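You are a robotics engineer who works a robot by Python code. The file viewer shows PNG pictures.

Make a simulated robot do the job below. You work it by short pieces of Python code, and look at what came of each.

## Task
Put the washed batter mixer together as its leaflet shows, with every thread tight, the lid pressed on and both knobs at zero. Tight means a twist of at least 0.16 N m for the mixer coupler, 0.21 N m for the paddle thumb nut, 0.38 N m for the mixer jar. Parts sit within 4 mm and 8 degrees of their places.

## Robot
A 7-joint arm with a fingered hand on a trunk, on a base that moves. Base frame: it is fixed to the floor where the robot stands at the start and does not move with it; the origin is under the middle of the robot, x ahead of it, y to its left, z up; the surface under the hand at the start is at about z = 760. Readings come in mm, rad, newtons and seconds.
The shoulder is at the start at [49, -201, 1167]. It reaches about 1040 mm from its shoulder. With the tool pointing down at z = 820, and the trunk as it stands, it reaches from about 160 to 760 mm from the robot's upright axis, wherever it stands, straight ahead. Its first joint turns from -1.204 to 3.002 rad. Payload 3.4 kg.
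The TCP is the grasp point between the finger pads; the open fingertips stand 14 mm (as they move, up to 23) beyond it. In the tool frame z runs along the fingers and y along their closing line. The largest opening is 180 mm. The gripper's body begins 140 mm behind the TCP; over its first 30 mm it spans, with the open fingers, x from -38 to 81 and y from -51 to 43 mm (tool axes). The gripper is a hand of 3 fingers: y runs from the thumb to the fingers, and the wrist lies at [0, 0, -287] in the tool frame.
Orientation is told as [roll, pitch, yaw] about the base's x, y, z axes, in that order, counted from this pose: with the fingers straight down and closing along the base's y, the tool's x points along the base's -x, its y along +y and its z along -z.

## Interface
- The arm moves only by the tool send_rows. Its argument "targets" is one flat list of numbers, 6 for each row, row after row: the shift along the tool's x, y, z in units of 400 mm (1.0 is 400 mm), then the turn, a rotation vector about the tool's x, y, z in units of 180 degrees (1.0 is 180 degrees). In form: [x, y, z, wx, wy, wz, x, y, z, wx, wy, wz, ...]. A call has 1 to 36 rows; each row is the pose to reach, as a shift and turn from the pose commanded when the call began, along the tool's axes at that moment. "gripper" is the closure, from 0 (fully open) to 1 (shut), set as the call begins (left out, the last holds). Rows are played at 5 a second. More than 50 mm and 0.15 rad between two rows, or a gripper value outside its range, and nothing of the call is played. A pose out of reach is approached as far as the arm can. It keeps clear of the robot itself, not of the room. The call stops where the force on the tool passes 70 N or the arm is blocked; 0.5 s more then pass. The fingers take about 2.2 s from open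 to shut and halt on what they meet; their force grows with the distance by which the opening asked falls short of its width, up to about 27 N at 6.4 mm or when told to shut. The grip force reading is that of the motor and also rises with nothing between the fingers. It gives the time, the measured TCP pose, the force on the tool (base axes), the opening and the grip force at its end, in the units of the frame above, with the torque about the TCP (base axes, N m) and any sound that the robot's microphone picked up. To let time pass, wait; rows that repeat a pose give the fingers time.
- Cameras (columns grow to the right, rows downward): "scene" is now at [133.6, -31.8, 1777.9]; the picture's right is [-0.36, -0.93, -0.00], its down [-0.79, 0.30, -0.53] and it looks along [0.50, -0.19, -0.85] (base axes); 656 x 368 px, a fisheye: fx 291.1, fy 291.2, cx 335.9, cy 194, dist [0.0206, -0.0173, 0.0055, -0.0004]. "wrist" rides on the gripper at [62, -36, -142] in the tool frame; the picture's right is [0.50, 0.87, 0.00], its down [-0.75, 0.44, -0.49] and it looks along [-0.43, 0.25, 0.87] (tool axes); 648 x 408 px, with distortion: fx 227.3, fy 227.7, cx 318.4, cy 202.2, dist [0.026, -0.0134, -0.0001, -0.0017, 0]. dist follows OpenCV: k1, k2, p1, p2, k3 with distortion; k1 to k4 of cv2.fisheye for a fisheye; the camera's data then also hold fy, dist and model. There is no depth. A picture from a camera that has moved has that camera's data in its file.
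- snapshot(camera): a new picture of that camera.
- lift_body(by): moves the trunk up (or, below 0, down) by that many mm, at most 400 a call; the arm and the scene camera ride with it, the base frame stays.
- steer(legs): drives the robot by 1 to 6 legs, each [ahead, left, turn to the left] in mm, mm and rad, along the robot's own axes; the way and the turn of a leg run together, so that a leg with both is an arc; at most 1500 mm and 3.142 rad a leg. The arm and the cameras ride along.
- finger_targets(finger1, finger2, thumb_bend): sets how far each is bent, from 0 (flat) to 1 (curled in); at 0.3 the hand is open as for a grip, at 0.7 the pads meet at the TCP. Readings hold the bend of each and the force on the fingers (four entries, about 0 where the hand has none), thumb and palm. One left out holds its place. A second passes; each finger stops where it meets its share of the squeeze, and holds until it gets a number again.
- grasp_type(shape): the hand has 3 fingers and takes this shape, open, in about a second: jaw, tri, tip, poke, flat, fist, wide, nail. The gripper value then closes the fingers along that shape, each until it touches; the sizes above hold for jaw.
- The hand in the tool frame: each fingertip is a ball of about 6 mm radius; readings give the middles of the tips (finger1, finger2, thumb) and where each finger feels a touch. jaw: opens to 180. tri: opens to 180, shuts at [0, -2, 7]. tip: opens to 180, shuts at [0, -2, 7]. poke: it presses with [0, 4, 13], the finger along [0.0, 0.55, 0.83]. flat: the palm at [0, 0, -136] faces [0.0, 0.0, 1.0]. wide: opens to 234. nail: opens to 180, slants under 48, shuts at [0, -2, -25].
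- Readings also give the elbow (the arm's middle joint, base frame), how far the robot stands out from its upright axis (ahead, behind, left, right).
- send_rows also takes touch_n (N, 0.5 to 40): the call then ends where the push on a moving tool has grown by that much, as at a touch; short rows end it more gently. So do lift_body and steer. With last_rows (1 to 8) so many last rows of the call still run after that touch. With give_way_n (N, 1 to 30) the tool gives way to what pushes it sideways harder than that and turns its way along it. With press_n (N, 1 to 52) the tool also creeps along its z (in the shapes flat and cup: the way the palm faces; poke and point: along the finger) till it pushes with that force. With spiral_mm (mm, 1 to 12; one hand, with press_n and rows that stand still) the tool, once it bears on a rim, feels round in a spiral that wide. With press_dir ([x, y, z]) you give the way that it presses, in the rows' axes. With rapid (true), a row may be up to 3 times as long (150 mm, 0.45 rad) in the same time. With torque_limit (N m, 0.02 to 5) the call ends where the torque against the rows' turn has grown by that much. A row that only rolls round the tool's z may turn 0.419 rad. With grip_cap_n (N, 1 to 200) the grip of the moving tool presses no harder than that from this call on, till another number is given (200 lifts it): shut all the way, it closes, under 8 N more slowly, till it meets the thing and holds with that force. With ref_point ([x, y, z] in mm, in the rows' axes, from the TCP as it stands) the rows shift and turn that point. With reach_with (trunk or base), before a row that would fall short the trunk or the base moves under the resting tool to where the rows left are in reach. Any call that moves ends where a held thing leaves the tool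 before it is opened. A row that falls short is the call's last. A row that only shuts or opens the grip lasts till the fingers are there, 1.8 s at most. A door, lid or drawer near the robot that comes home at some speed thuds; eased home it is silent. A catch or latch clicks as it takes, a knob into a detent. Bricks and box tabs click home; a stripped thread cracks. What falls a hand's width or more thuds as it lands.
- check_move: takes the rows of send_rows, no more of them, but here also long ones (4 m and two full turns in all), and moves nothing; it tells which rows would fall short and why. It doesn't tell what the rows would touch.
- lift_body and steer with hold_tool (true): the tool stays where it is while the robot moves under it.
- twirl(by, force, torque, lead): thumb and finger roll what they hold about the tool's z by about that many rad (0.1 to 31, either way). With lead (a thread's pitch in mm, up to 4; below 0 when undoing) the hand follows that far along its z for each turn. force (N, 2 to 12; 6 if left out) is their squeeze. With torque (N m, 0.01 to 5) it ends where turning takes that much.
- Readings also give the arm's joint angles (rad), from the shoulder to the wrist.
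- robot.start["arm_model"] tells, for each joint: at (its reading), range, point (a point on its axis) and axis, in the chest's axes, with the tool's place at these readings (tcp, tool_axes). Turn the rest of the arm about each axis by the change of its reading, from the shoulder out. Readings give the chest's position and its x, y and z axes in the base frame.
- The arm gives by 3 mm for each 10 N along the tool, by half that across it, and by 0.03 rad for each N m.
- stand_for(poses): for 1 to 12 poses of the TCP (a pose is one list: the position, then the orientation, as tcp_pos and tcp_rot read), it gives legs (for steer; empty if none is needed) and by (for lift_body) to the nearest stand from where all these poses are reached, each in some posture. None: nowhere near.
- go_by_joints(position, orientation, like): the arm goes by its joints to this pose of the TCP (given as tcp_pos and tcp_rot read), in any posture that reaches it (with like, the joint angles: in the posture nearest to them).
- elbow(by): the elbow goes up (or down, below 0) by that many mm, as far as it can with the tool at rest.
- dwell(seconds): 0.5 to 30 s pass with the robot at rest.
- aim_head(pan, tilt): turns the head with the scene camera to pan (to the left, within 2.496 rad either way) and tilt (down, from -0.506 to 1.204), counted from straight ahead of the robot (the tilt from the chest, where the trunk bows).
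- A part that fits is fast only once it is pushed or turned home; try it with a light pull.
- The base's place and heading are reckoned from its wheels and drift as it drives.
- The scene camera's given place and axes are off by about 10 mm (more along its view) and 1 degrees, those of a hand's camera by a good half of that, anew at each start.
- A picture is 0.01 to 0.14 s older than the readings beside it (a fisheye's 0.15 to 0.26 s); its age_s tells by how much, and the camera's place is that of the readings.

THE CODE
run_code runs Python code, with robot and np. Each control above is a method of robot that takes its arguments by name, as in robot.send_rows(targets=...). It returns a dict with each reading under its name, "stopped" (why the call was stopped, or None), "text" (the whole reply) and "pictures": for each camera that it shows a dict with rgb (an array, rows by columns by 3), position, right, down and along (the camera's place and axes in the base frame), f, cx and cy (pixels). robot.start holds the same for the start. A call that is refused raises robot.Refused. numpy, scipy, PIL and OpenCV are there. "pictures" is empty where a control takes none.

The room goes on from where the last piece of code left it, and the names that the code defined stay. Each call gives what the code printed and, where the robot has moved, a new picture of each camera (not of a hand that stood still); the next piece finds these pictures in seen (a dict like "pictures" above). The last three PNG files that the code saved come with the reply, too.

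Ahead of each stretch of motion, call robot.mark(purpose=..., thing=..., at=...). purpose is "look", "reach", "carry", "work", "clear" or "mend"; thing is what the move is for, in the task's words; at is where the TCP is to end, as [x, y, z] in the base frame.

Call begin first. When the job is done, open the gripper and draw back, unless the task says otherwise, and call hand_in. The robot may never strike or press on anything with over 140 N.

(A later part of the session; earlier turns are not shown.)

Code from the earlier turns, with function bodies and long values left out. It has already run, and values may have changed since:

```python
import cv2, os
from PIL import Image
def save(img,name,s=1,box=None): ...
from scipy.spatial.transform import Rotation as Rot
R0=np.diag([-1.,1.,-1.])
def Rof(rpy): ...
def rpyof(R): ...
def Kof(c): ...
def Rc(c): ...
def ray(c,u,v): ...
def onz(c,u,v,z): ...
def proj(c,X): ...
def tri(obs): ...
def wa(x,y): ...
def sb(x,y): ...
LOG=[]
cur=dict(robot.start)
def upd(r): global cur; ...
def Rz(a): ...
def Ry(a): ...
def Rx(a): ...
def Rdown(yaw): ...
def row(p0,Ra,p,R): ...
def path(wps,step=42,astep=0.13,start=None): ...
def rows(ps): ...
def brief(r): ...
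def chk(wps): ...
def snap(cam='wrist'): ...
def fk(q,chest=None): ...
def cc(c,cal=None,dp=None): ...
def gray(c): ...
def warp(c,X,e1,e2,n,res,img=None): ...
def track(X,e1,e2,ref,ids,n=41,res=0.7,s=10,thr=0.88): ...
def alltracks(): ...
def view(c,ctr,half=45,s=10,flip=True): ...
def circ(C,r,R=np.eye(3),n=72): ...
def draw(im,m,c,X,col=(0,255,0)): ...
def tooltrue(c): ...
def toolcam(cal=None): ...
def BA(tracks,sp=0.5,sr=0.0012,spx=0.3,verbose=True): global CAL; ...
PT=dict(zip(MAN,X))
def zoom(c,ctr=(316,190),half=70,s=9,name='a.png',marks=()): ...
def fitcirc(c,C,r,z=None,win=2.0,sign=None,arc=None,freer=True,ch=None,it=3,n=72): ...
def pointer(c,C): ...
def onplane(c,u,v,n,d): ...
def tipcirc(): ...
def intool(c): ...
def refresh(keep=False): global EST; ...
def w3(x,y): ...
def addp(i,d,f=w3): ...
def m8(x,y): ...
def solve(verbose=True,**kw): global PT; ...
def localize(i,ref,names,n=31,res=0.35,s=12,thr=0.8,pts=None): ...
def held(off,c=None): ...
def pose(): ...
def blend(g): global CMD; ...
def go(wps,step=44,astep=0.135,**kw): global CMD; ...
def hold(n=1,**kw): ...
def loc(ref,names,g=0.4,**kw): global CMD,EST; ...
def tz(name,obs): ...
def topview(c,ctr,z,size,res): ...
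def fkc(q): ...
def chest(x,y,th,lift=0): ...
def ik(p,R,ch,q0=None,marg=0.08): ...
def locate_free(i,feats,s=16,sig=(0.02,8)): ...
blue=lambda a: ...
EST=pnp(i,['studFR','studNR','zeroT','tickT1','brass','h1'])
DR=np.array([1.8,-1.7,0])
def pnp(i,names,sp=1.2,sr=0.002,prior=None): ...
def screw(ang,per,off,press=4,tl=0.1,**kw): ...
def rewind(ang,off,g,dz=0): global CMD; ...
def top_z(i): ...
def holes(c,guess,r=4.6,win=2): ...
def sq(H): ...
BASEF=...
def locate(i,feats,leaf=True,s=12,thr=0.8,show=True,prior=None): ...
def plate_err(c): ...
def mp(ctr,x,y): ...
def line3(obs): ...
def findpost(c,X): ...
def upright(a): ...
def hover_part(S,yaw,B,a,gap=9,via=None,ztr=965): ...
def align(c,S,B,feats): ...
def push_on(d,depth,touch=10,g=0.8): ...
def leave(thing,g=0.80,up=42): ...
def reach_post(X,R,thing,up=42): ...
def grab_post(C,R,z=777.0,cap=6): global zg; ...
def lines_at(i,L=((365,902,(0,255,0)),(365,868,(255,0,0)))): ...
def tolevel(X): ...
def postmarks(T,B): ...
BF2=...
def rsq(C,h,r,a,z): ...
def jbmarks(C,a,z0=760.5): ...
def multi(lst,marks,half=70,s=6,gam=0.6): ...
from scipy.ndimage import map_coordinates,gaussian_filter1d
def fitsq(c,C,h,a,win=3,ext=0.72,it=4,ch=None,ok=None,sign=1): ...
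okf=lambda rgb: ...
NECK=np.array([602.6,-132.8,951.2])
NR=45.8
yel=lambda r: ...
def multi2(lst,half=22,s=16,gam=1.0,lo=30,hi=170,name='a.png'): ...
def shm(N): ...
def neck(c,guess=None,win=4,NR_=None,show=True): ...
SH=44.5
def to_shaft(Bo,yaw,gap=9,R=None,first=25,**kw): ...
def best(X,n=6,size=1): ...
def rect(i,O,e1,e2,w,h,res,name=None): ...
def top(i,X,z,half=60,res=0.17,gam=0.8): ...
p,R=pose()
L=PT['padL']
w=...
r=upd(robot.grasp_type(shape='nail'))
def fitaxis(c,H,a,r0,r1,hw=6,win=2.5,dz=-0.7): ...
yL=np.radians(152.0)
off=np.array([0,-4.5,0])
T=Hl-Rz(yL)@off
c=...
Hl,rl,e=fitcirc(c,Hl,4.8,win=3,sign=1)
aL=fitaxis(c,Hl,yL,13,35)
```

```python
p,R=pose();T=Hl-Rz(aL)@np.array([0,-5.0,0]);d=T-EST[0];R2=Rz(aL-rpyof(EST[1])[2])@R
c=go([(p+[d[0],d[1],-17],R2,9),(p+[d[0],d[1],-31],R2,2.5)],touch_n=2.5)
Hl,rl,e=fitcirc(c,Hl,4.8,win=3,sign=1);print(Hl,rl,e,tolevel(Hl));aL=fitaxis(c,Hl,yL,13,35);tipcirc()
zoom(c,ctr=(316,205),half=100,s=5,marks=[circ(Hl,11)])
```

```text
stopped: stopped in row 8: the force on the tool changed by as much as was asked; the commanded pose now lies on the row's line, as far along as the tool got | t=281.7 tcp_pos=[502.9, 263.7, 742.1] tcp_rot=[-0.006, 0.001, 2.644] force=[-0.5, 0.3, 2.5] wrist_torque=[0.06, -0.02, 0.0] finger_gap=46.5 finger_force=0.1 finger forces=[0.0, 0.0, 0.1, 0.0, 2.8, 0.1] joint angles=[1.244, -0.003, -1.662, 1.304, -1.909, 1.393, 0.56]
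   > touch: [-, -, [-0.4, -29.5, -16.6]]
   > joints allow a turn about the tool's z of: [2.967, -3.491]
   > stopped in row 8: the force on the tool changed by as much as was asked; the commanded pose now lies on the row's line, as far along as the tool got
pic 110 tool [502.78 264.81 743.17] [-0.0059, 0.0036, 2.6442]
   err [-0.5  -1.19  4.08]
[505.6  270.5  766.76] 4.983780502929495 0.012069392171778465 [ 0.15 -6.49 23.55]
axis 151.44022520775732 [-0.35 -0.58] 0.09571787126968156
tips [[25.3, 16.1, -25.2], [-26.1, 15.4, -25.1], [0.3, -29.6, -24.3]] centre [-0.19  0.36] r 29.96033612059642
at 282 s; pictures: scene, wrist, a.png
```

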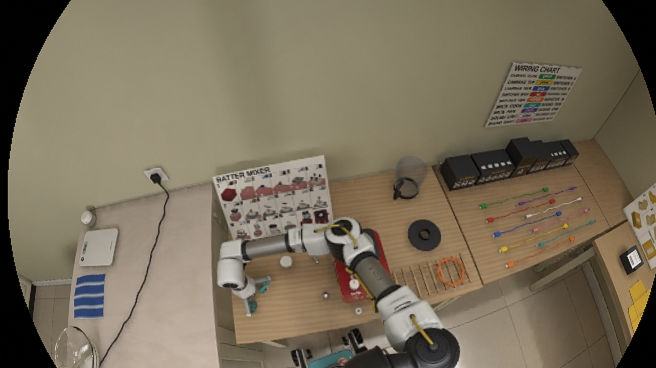

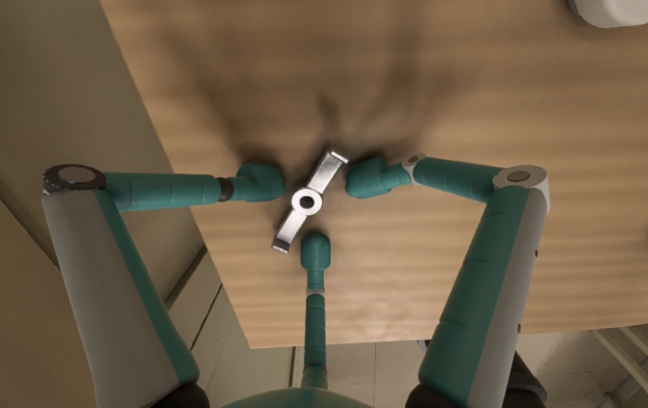

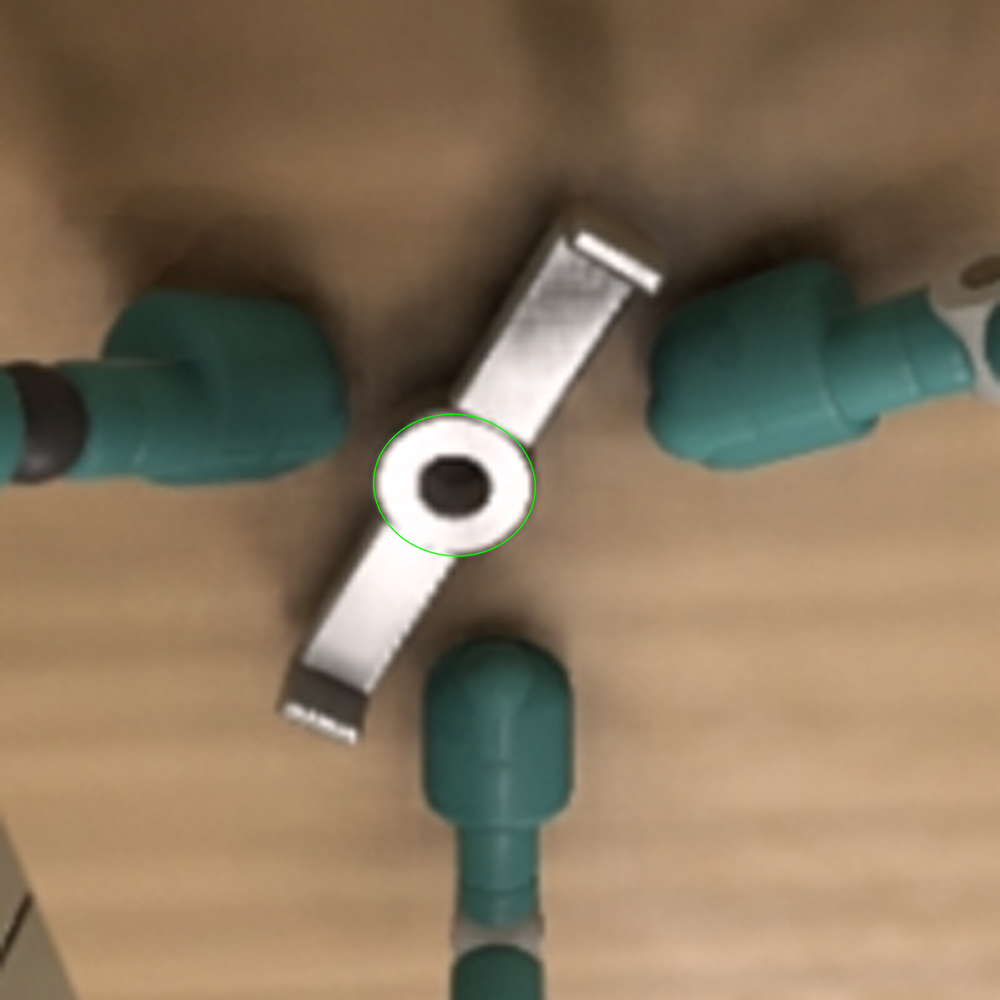

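```python
c=hold(3,gripper=1,grip_cap_n=6,press_n=3)
ct=intool(c);tipcirc()
Hp,rl,e=fitcirc(ct,[0,-5,24],4.9,win=4,sign=1);print(Hp,rl,e);ap=fitaxis(ct,Hp,0,24,35)
zoom(ct,ctr=(316,205),half=80,s=6,marks=[circ(Hp,11)])
```

```text
stopped: None | t=283.6 tcp_pos=[502.7, 264.1, 741.3] tcp_rot=[-0.004, 0.001, 2.644] force=[0.4, 0.3, 1.8] wrist_torque=[0.01, -0.05, 0.0] finger_gap=22.0 finger_force=6.2 finger forces=[4.1, 2.0, 0.0, 0.0, 7.9, 0.0] joint angles=[1.244, -0.003, -1.663, 1.304, -1.909, 1.393, 0.559]
   > mean force: [0.23, 0.14, 1.6]
   > touch: [[10.8, 5.1, -26.2], [-11.7, 4.1, -25.8], [0.2, -14.3, -23.9]]
   > joints allow a turn about the tool's z of: [2.967, -3.491]
pic 111 tool [503.71 265.12 741.7 ] [-0.0043, 0.0024, 2.6424]
tips [[11.9, 8.9, -26.3], [-13.3, 8.1, -25.8], [-0.2, -17.8, -26.3]] centre [-0.38 -1.63] r 16.173637151735342
[ 1.18 -1.27 24.  ] 5.078297990244921 0.017549508447589075
axis -1.8629132357270117 [-0.16 -0.64] 0.11557247672016396
at 284 s; pictures: scene, wrist, a.png
```

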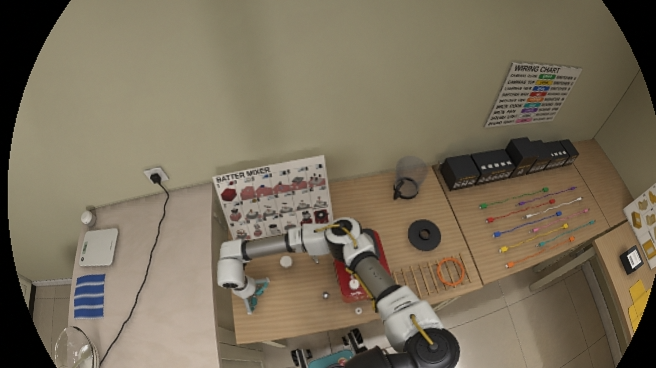

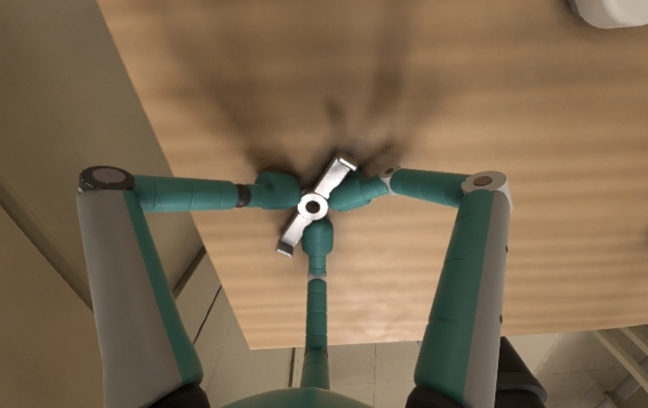

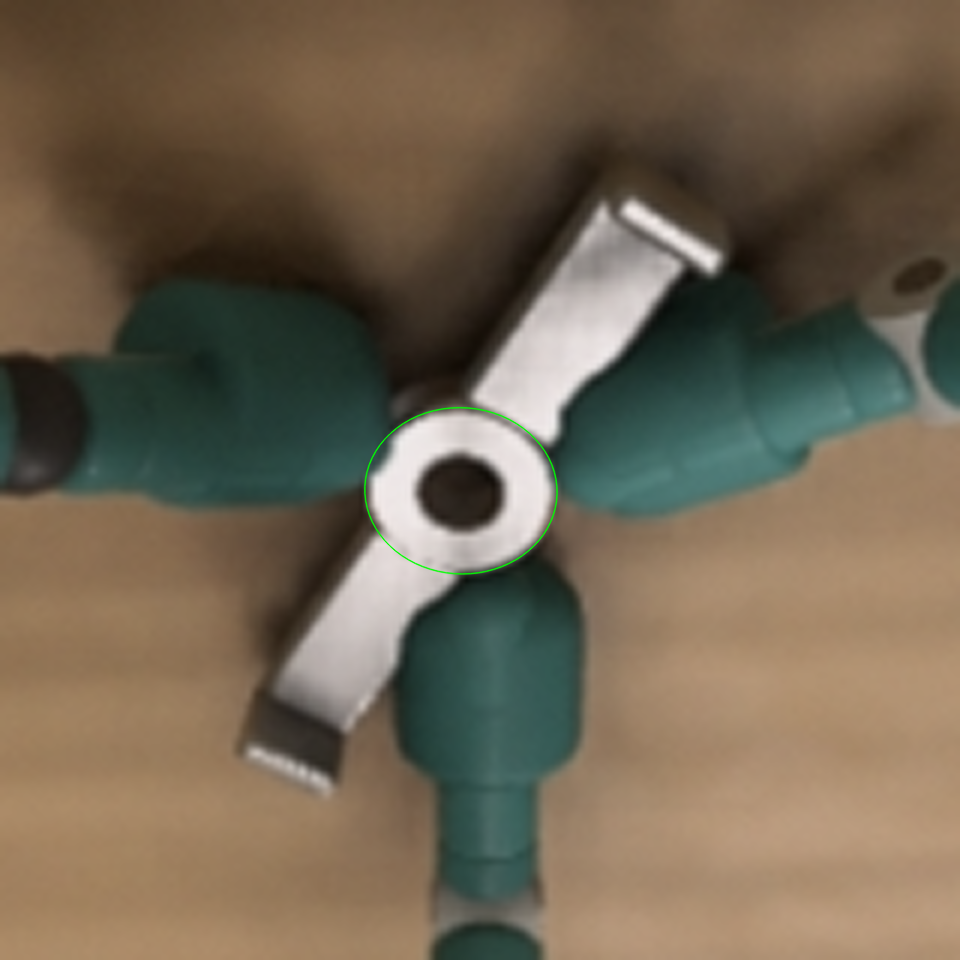

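```python
robot.mark(purpose='carry',thing='long paddle',at=list(NECK+DR+[0,0,-8]))
p,R=pose()
c=go([(p+[0,-1,32],R,8)])
ct=intool(c);tipcirc()
Hp,rl,e=fitcirc(ct,[1,-1.3,24],4.9,win=3,sign=1);print(Hp,rl,e);ap=fitaxis(ct,Hp,0,24,35)
multi2([(intool(LOG[111]),Hp,[circ(Hp,11)]),(ct,Hp,[circ(Hp,11)])],half=60,s=6,lo=0,hi=255)
```

```text
stopped: None | t=285.0 tcp_pos=[502.6, 263.8, 772.7] tcp_rot=[-0.004, 0.001, 2.644] force=[0.9, 0.0, -1.0] wrist_torque=[-0.01, 0.02, 0.04] finger_gap=22.0 finger_force=6.2 finger forces=[4.3, 2.4, 0.1, 0.0, 6.4, 0.1] joint angles=[1.285, 0.009, -1.639, 1.349, -1.88, 1.435, 0.578]
   > touch: [[12.3, 4.0, -26.1], [-13.4, 2.7, -26.9], [1.5, -14.2, -24.8]]
   > joints allow a turn about the tool's z of: [2.967, -3.491]
pic 112 tool [503.23 264.08 772.65] [-0.0048, 0.003, 2.6448]
   err [-0.49 -0.05 -1.06]
tips [[11.9, 7.7, -25.8], [-13.3, 8.1, -25.8], [0.0, -17.4, -25.0]] centre [-0.85 -1.63] r 15.797421634731124
[ 0.96 -1.77 24.  ] 5.084091618923109 0.010736796419128936
axis -1.7565416290625744 [-0.2  -0.69] 0.07102364294805691
at 285 s; pictures: scene, wrist, a.png
```

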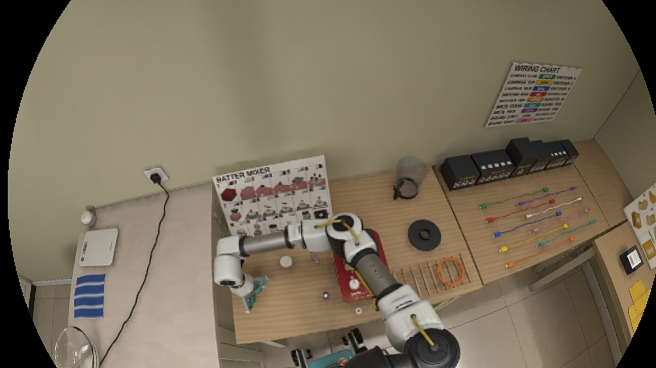

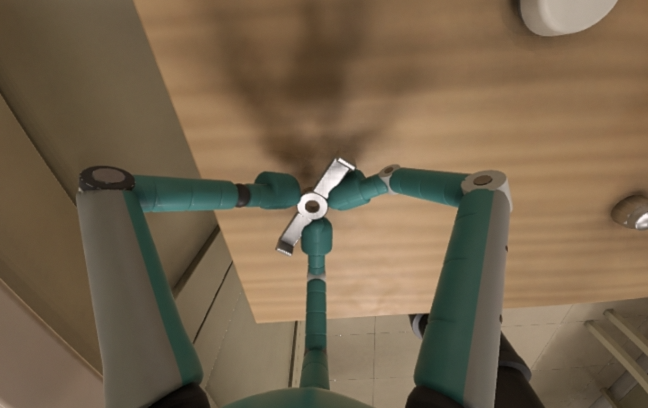

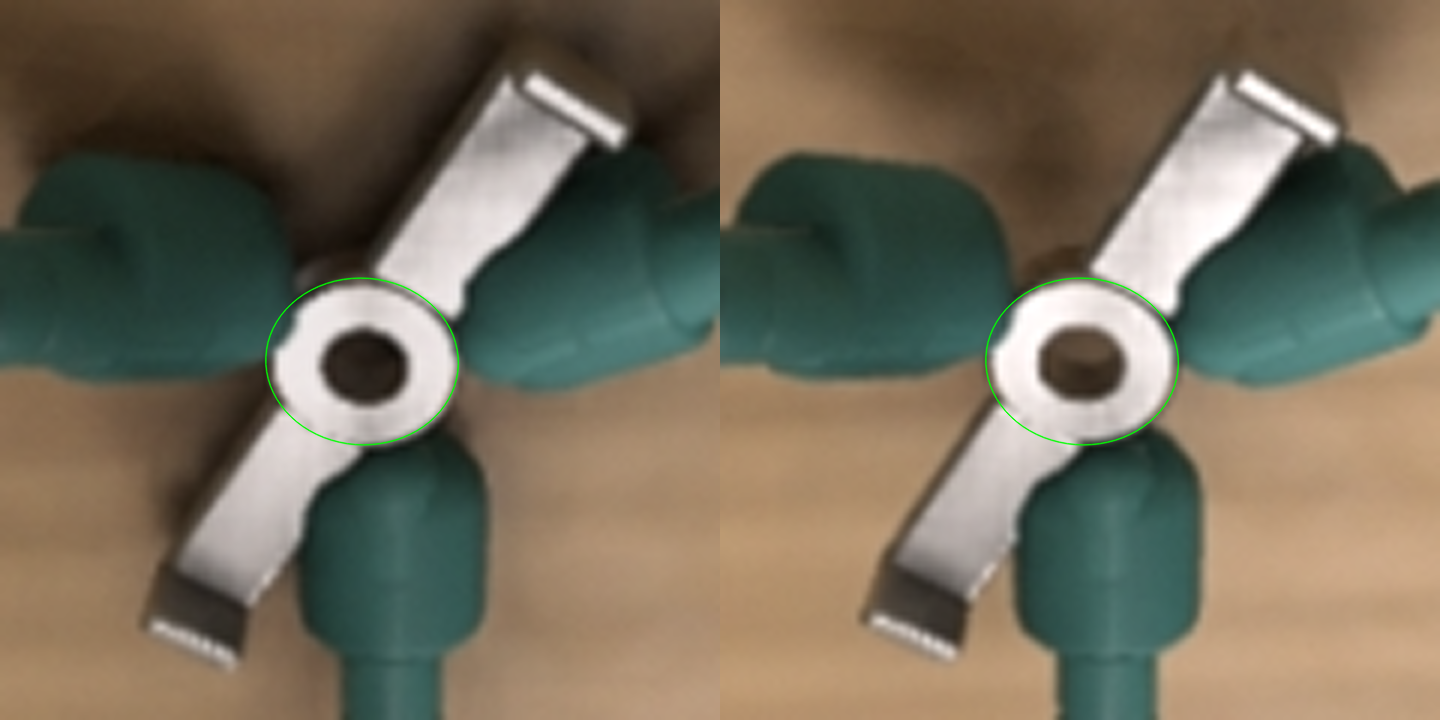

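```python
Hp,rl,e=fitcirc(ct,[-0.4,-2.6,26.7],4.9,win=2,sign=1);print(Hp,rl)
Bp=Hp-[0,0,7.2];yP=np.radians(97.3+1.8)
def to_shaft(Bo,yaw,gap=9,R=None,first=0,mid=None):
    p,Rn=pose();R=Rdown(yaw) if R is None else R
    tg=NECK+DR+[0,0,SH+gap]-R@R0@np.array(Bo)
    sl=lambda f:Rot.from_rotvec(f*Rot.from_matrix(R@Rn.T).as_rotvec()).as_matrix()@Rn
    w=[(p+[0,0,first],Rn,9)] if first else []
    return w+(mid or [(np.r_[p[:2]+0.12*(tg-p)[:2],tg[2]-95],sl(0.2)),(np.r_[p[:2]+0.45*(tg-p)[:2],tg[2]],sl(0.6))])+[(np.r_[p[:2]+0.9*(tg-p)[:2],tg[2]+14],R),(tg+[0,0,7],R,20),(tg,R,7)]
c=go(to_shaft(Bp,yP),step=40)
N=neck(c);ct=intool(c);Hp,rl,e=fitcirc(ct,Hp,4.9,win=2,sign=None);print(Hp,rl,e);Bp=Hp-[0,0,7.2]
print('bottom',held(Bp),'shaft top',N+[0,0,SH])
zoom(c,half=80,s=6,marks=[circ(N,NR),circ(N+[0,0,SH],4),circ(held(Hp),11)])
```

```text
[-0.42 -2.48 26.7 ] 4.985243049863276
stopped: None | t=288.9 tcp_pos=[602.1, -134.8, 986.3] tcp_rot=[0.002, 0.006, 1.725] force=[0.1, -0.2, -1.4] wrist_torque=[-0.01, -0.03, -0.04] finger_gap=21.9 finger_force=6.0 finger forces=[4.3, 2.6, 0.1, 0.0, 7.0, 0.0] joint angles=[1.464, 1.087, -1.307, 2.033, -1.574, 1.731, 1.058]
   > touch: [[12.5, 4.6, -25.3], [-14.6, 3.1, -26.2], [1.0, -13.9, -24.6]]
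   > joints allow a turn about the tool's z of: [1.92, -4.014]
pic 113 tool [ 601.78 -134.96  985.97] [0.0035, 0.0075, 1.7249]
   err [-0.1  -0.48  0.77]
neck [ 603.54 -134.29  950.91] n 98 res 0.07728751397962973
[-0.71 -2.61 26.7 ] 4.9128434972890815 0.10711907895500841
bottom [ 604.51 -135.11 1005.46] shaft top [ 603.54 -134.29  995.41]
at 289 s; pictures: scene, wrist, a.png
```

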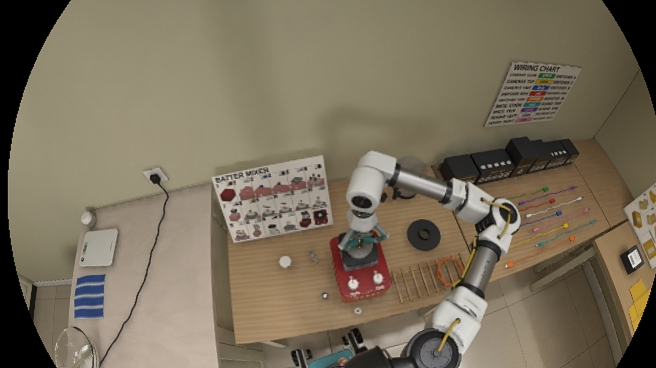

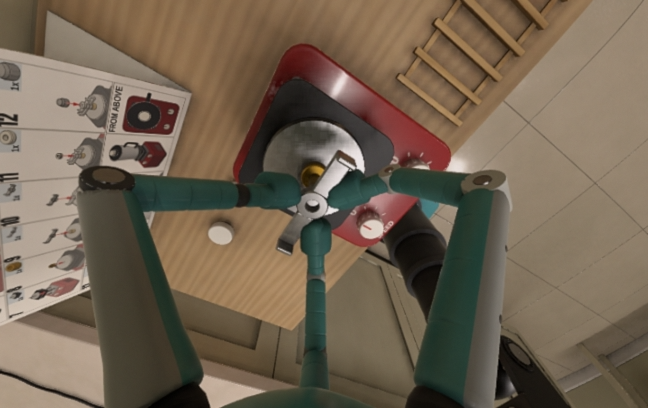

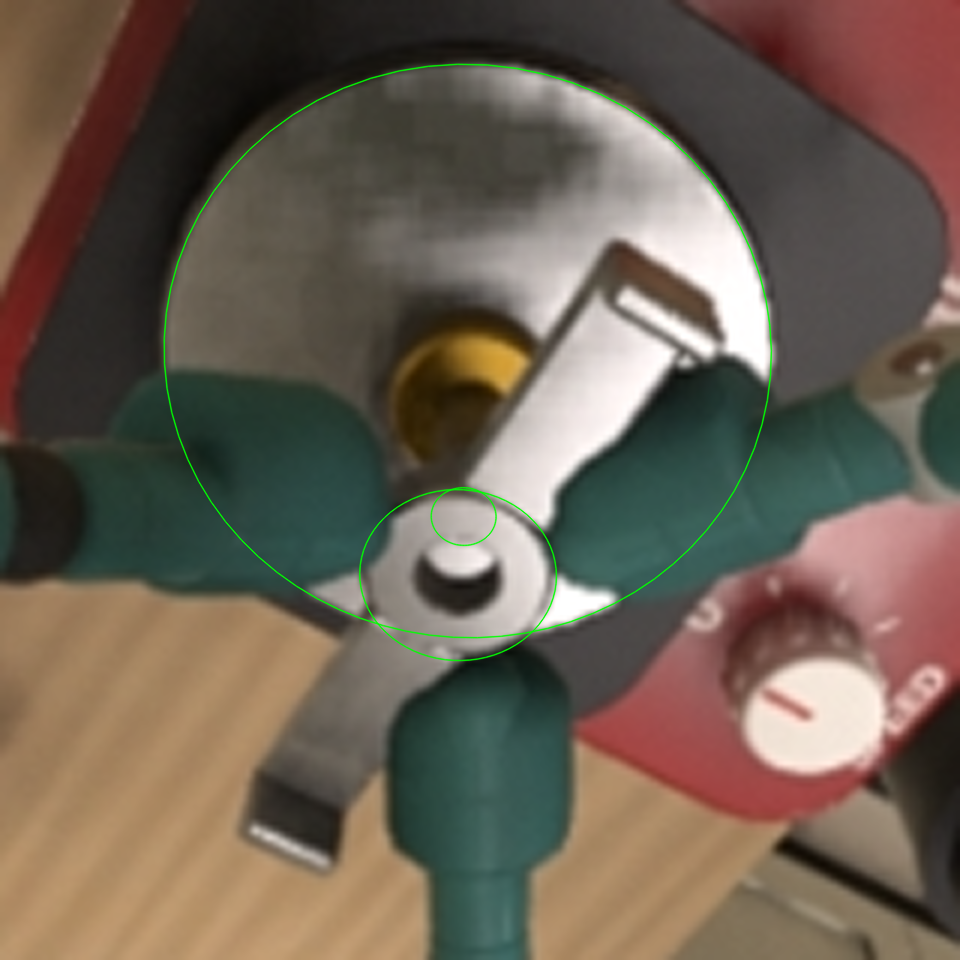

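```python
def slide_on(Bo,N,depth,touch=3,g=0.9):
    d=N+[0,0,SH]-held(Bo);print('d',d);p,R=pose();dd=np.r_[d[:2]*g,0]
    return go([(p+dd+[0,0,d[2]+4],R,5),(p+dd+[0,0,d[2]-6],R,3),(p+dd+[0,0,d[2]-depth-3],R,5)],touch_n=touch)
c=slide_on(Bp,N,33.3)
N=neck(c);print('bottom',held(Bp),held(Bp)[2]-N[2]);tipcirc()
zoom(c,half=80,s=6,marks=[circ(N,NR),circ(N+[0,0,SH],4),circ(held(Hp),11)])
```

```text
d [ -0.97   0.82 -10.05]
stopped: stopped in row 13: the force on the tool changed by as much as was asked; the commanded pose now lies on the row's line, as far along as the tool got | t=292.1 tcp_pos=[599.2, -135.1, 944.6] tcp_rot=[0.001, 0.006, 1.725] force=[0.0, 0.1, 1.3] wrist_torque=[0.0, -0.02, 0.02] finger_gap=22.4 finger_force=6.2 finger forces=[4.9, 2.9, 0.1, 0.0, 7.8, 0.0] joint angles=[1.403, 1.094, -1.354, 2.039, -1.642, 1.653, 1.054]
   > touch: [[12.5, 3.9, -25.0], [-13.9, 3.5, -25.9], [1.6, -13.8, -26.0]]
   > joints allow a turn about the tool's z of: [1.92, -4.014]
   > stopped in row 13: the force on the tool changed by as much as was asked; the commanded pose now lies on the row's line, as far along as the tool got
pic 114 tool [ 600.42 -133.83  944.29] [0.0004, 0.0054, 1.7258]
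   err [-0.56  0.08  5.17]
neck [ 603.12 -133.95  950.52] n 127 res 0.0728794155837231
bottom [ 603.09 -134.03  963.79] 13.265356846199552
tips [[13.2, 7.2, -25.2], [-14.2, 8.0, -26.4], [0.4, -17.6, -26.1]] centre [-0.76 -1.3 ] r 16.343037685245935
at 292 s; pictures: scene, wrist, a.png
```

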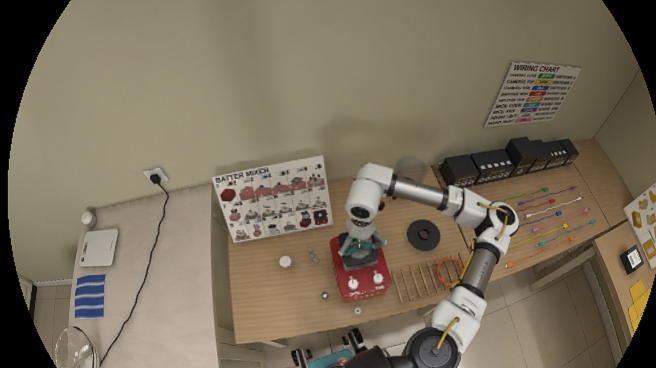

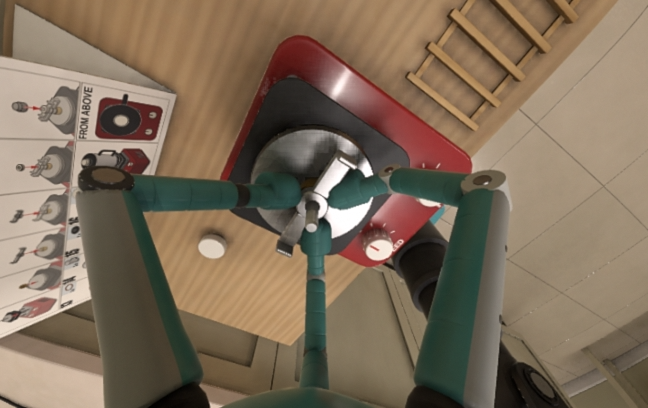

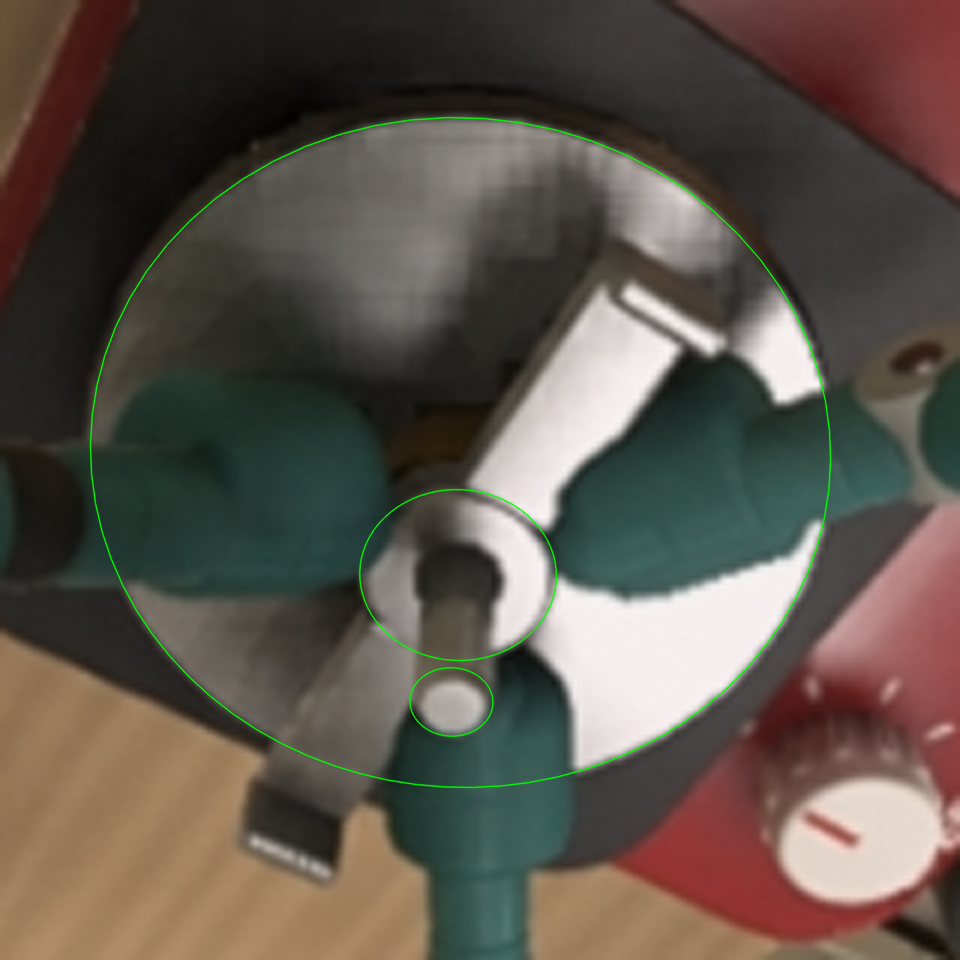

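```python
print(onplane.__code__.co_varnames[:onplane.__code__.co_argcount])
def ray(k,u,v):
    P=onz(k,u,v,k['position'][2]-100);d=P-k['position'];return d/np.linalg.norm(d)
def hitplane(k,u,v,n,d0):
    d=ray(k,u,v);n=np.array(n,float);return k['position']+d*(d0-n@k['position'])/(n@d)
kt=cc(intool(LOG[110]))
ims=[]
for i in (110,111,103):
    ims.append(cv2.resize(LOG[i]['rgb'][130:260,20:330],None,fx=4,fy=4,interpolation=cv2.INTER_CUBIC))
Image.fromarray(np.vstack(ims)).save('a.png')
for hw in (-8,-12):
    print(hw,[hitplane(kt,u,v,[1,0,0],hw).round(1).tolist() for u,v in ((73,175),(41,180),(105,175),(79,180))])
# wall of the base
k=cc(LOG[108]);
def boxm(z,x0=453.,hx=0):
    return None
save(LOG[108]['rgb'],'b.png',4,(440,0,648,260))
```

```text
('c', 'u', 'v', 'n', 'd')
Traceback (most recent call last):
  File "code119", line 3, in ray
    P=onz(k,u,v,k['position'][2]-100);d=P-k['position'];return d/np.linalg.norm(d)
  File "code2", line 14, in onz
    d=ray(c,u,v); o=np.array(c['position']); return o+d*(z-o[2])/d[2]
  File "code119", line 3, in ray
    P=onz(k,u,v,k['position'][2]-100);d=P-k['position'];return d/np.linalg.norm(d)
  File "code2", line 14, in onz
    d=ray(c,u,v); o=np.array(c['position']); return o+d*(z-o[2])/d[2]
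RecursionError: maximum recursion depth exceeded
at 292 s; pictures: a.png
```

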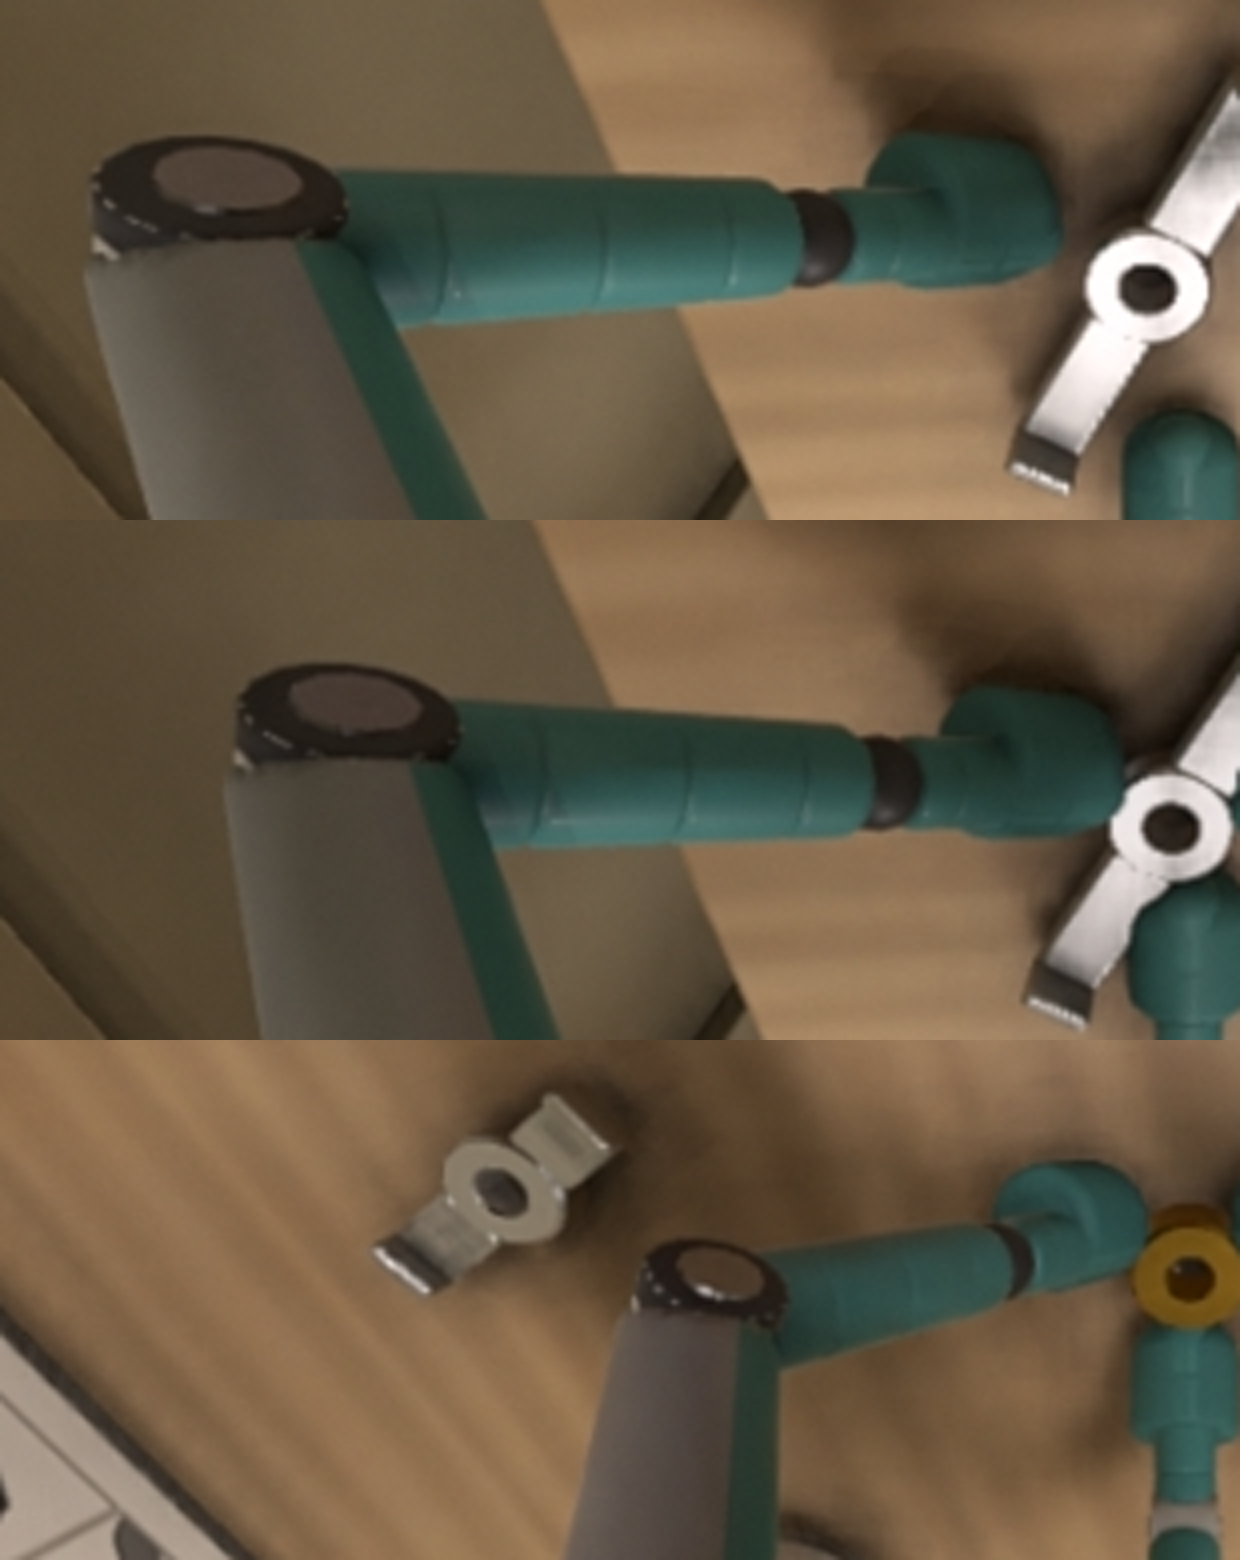

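```python
import linecache
src=''.join(linecache.getlines('code2'))
i0=src.index('def ray'); i1=src.index('\ndef ',i0+5)
exec(src[i0:i1])
kt=cc(intool(LOG[110]))
for hw in (-7,-10):
    print(hw,[hitplane(kt,u,v,[1,0,0],hw).round(1).tolist() for u,v in ((77,174.5),(43,177),(108,175),(79,178),(200,188),(179,190))])
def basebox(z,hx0=-142.,hx1=78.,hy=84.,r=20):
    pts=[]
    for cx,cy,a0 in ((hx1-r,hy-r,0),(hx0+r,hy-r,90),(hx0+r,-hy+r,180),(hx1-r,-hy+r,270)):
        for a in np.radians(np.linspace(a0,a0+90,10)): pts.append([cx+r*np.cos(a),cy+r*np.sin(a),0])
    pts.append(pts[0]);P=np.array(pts)
    P=np.vstack([np.linspace(P[j],P[j+1],12) for j in range(len(P)-1)])
    return P@Rz(np.radians(7.3)).T+[600.8,-132.8,z]
locate(108,BASEF+BF2,leaf=False)
ims=[]
for i,ctr in ((108,(548,125)),(100,(370,100)),(93,(548,200)),(95,(380,100))):
    k=cc(LOG[i]) if 'dp' in LOG[i] else cc(LOG[i],None,np.r_[0,0,0,-DR]);im,m,_=view(k,ctr,125,3)
    for z in (763,886.5): draw(im,m,k,basebox(z))
    ims.append(im)
Image.fromarray(np.vstack([np.hstack(ims[:2]),np.hstack(ims[2:])])).save('a.png')
Lc=lambda X:Rz(-np.radians(7.3))@(np.array(X)-[600.8,-132.8,0])
print(Lc(PT['padS']),Lc(PT['washer']),Lc([487,-6,770]))
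```

```text
-7 [[-7.0, -89.1, 90.9], [-7.0, -92.8, 97.2], [-7.0, -84.1, 85.3], [-7.0, -87.6, 92.0], [-7.0, -59.7, 70.0], [-7.0, -64.7, 77.1]]
-10 [[-10.0, -86.5, 94.1], [-10.0, -90.1, 100.2], [-10.0, -81.9, 88.9], [-10.0, -85.2, 95.2], [-10.0, -58.6, 74.3], [-10.0, -63.4, 81.1]]
locate 1 0 [-0.05  0.    0.04] [-1.12  0.83  0.96] [0.]
[ 60.94 152.55 768.32] [-178.94   35.79  767.62] [-96.77 140.23 770.  ]
at 292 s; pictures: a.png
```

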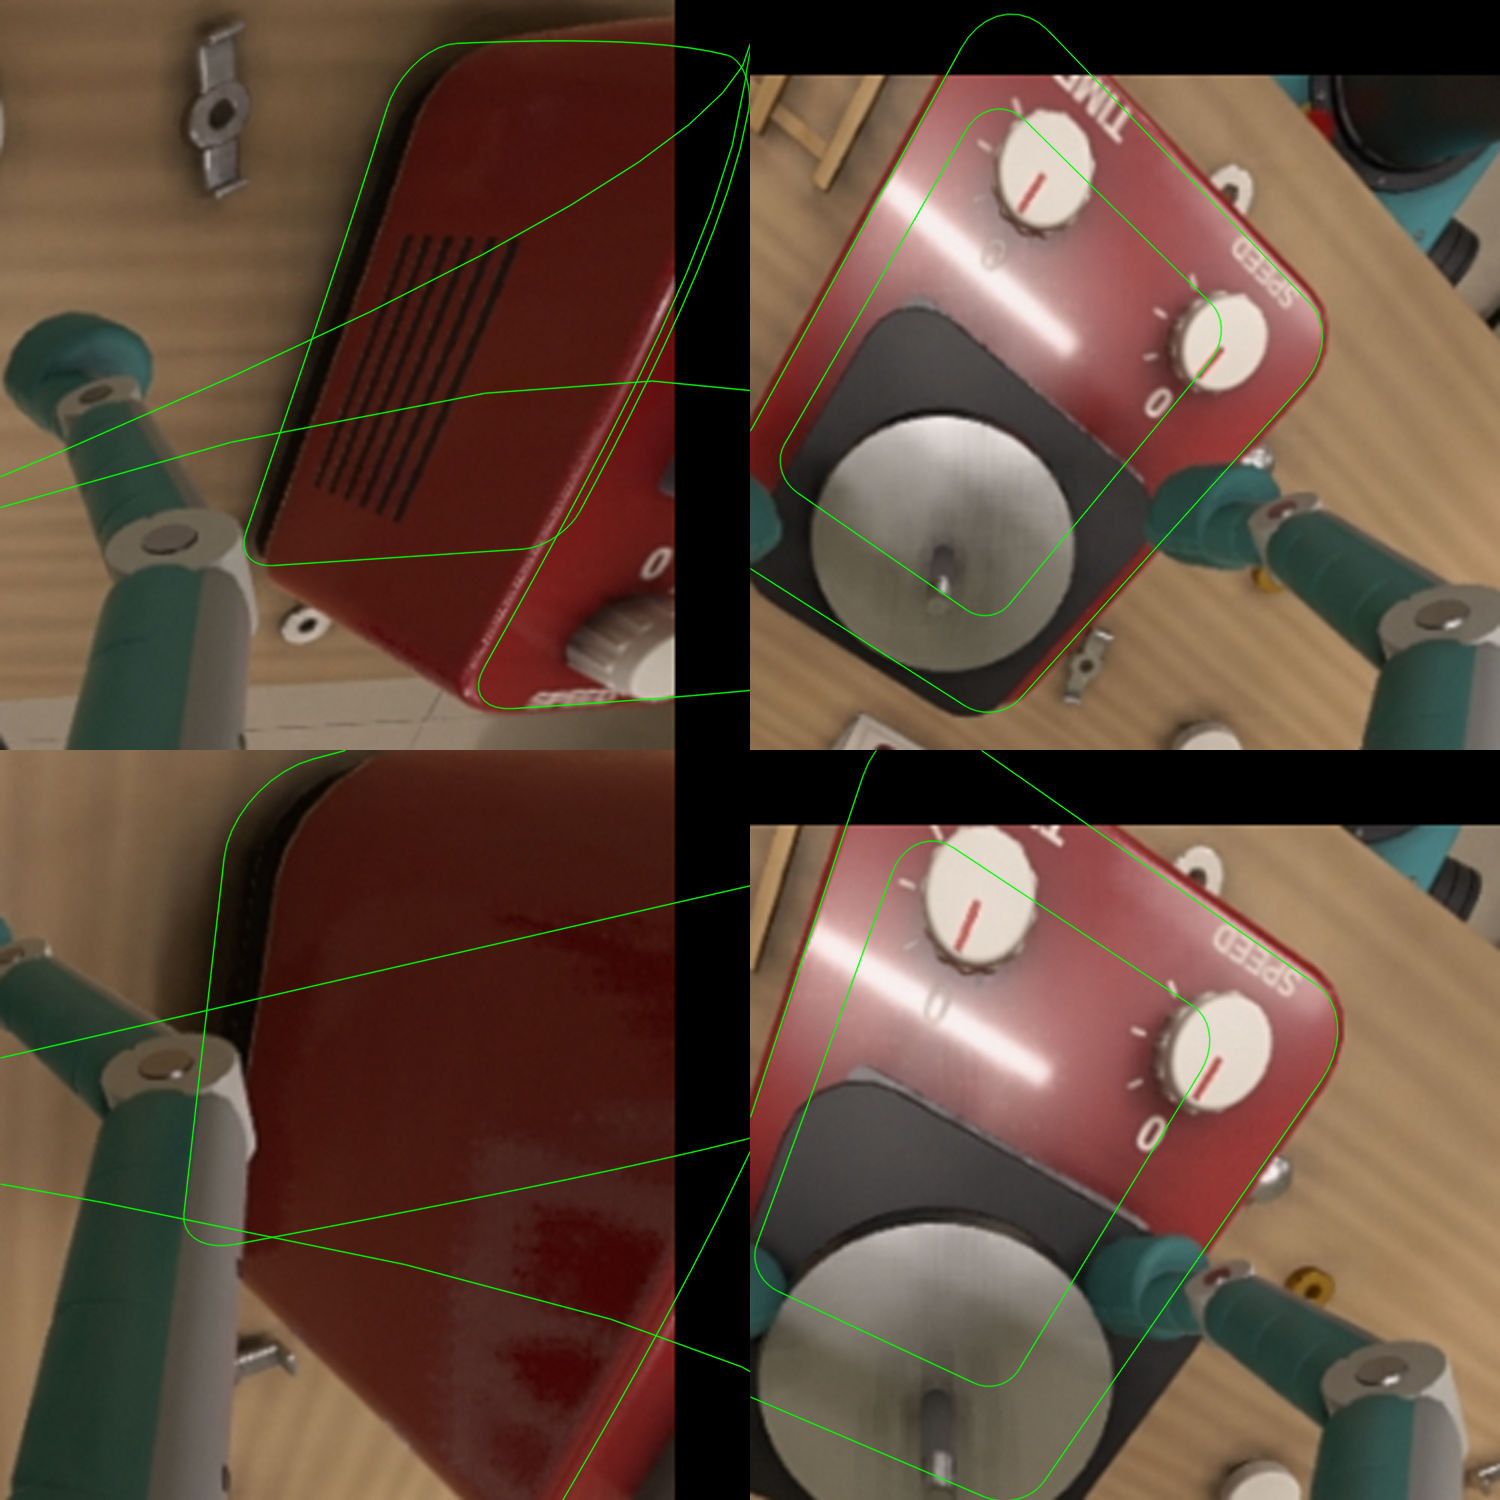

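```python
sc=[i for i,c in enumerate(LOG) if c.get('cam')=='scene'];print(sc)
s=snap('scene')
def dr(im,m,k,P):
    v=P-k['position'];ok=(v@k['along'])/np.linalg.norm(v,axis=1)>0.5
    idx=np.where(ok)[0]
    for seg in np.split(idx,np.where(np.diff(idx)>1)[0]+1):
        if len(seg)>1: draw(im,m,k,P[seg])
ims=[]
for i,ctr in ((108,(570,60)),(93,(548,110)),(113,(290,90)),(90,(290,140))):
    k=cc(LOG[i]) if 'dp' in LOG[i] else cc(LOG[i],None,np.r_[0,0,0,-DR]);k['rgb']=np.clip((k['rgb']/255.)**0.6*255,0,255).astype(np.uint8);im,m,_=view(k,ctr,75,5)
    for z in (771,883): dr(im,m,k,basebox(z,-145,75,86,24))
    ims.append(im)
Image.fromarray(np.vstack([np.hstack(ims[:2]),np.hstack(ims[2:])])).save('a.png')
save(np.hstack([LOG[92]['rgb'][150:230,325:405],LOG[98]['rgb'][185:265,330:410]]),'b.png',9)
```

```text
[1, 3, 92, 98]
pic 115 scene
at 292 s; pictures: a.png, b.png
```

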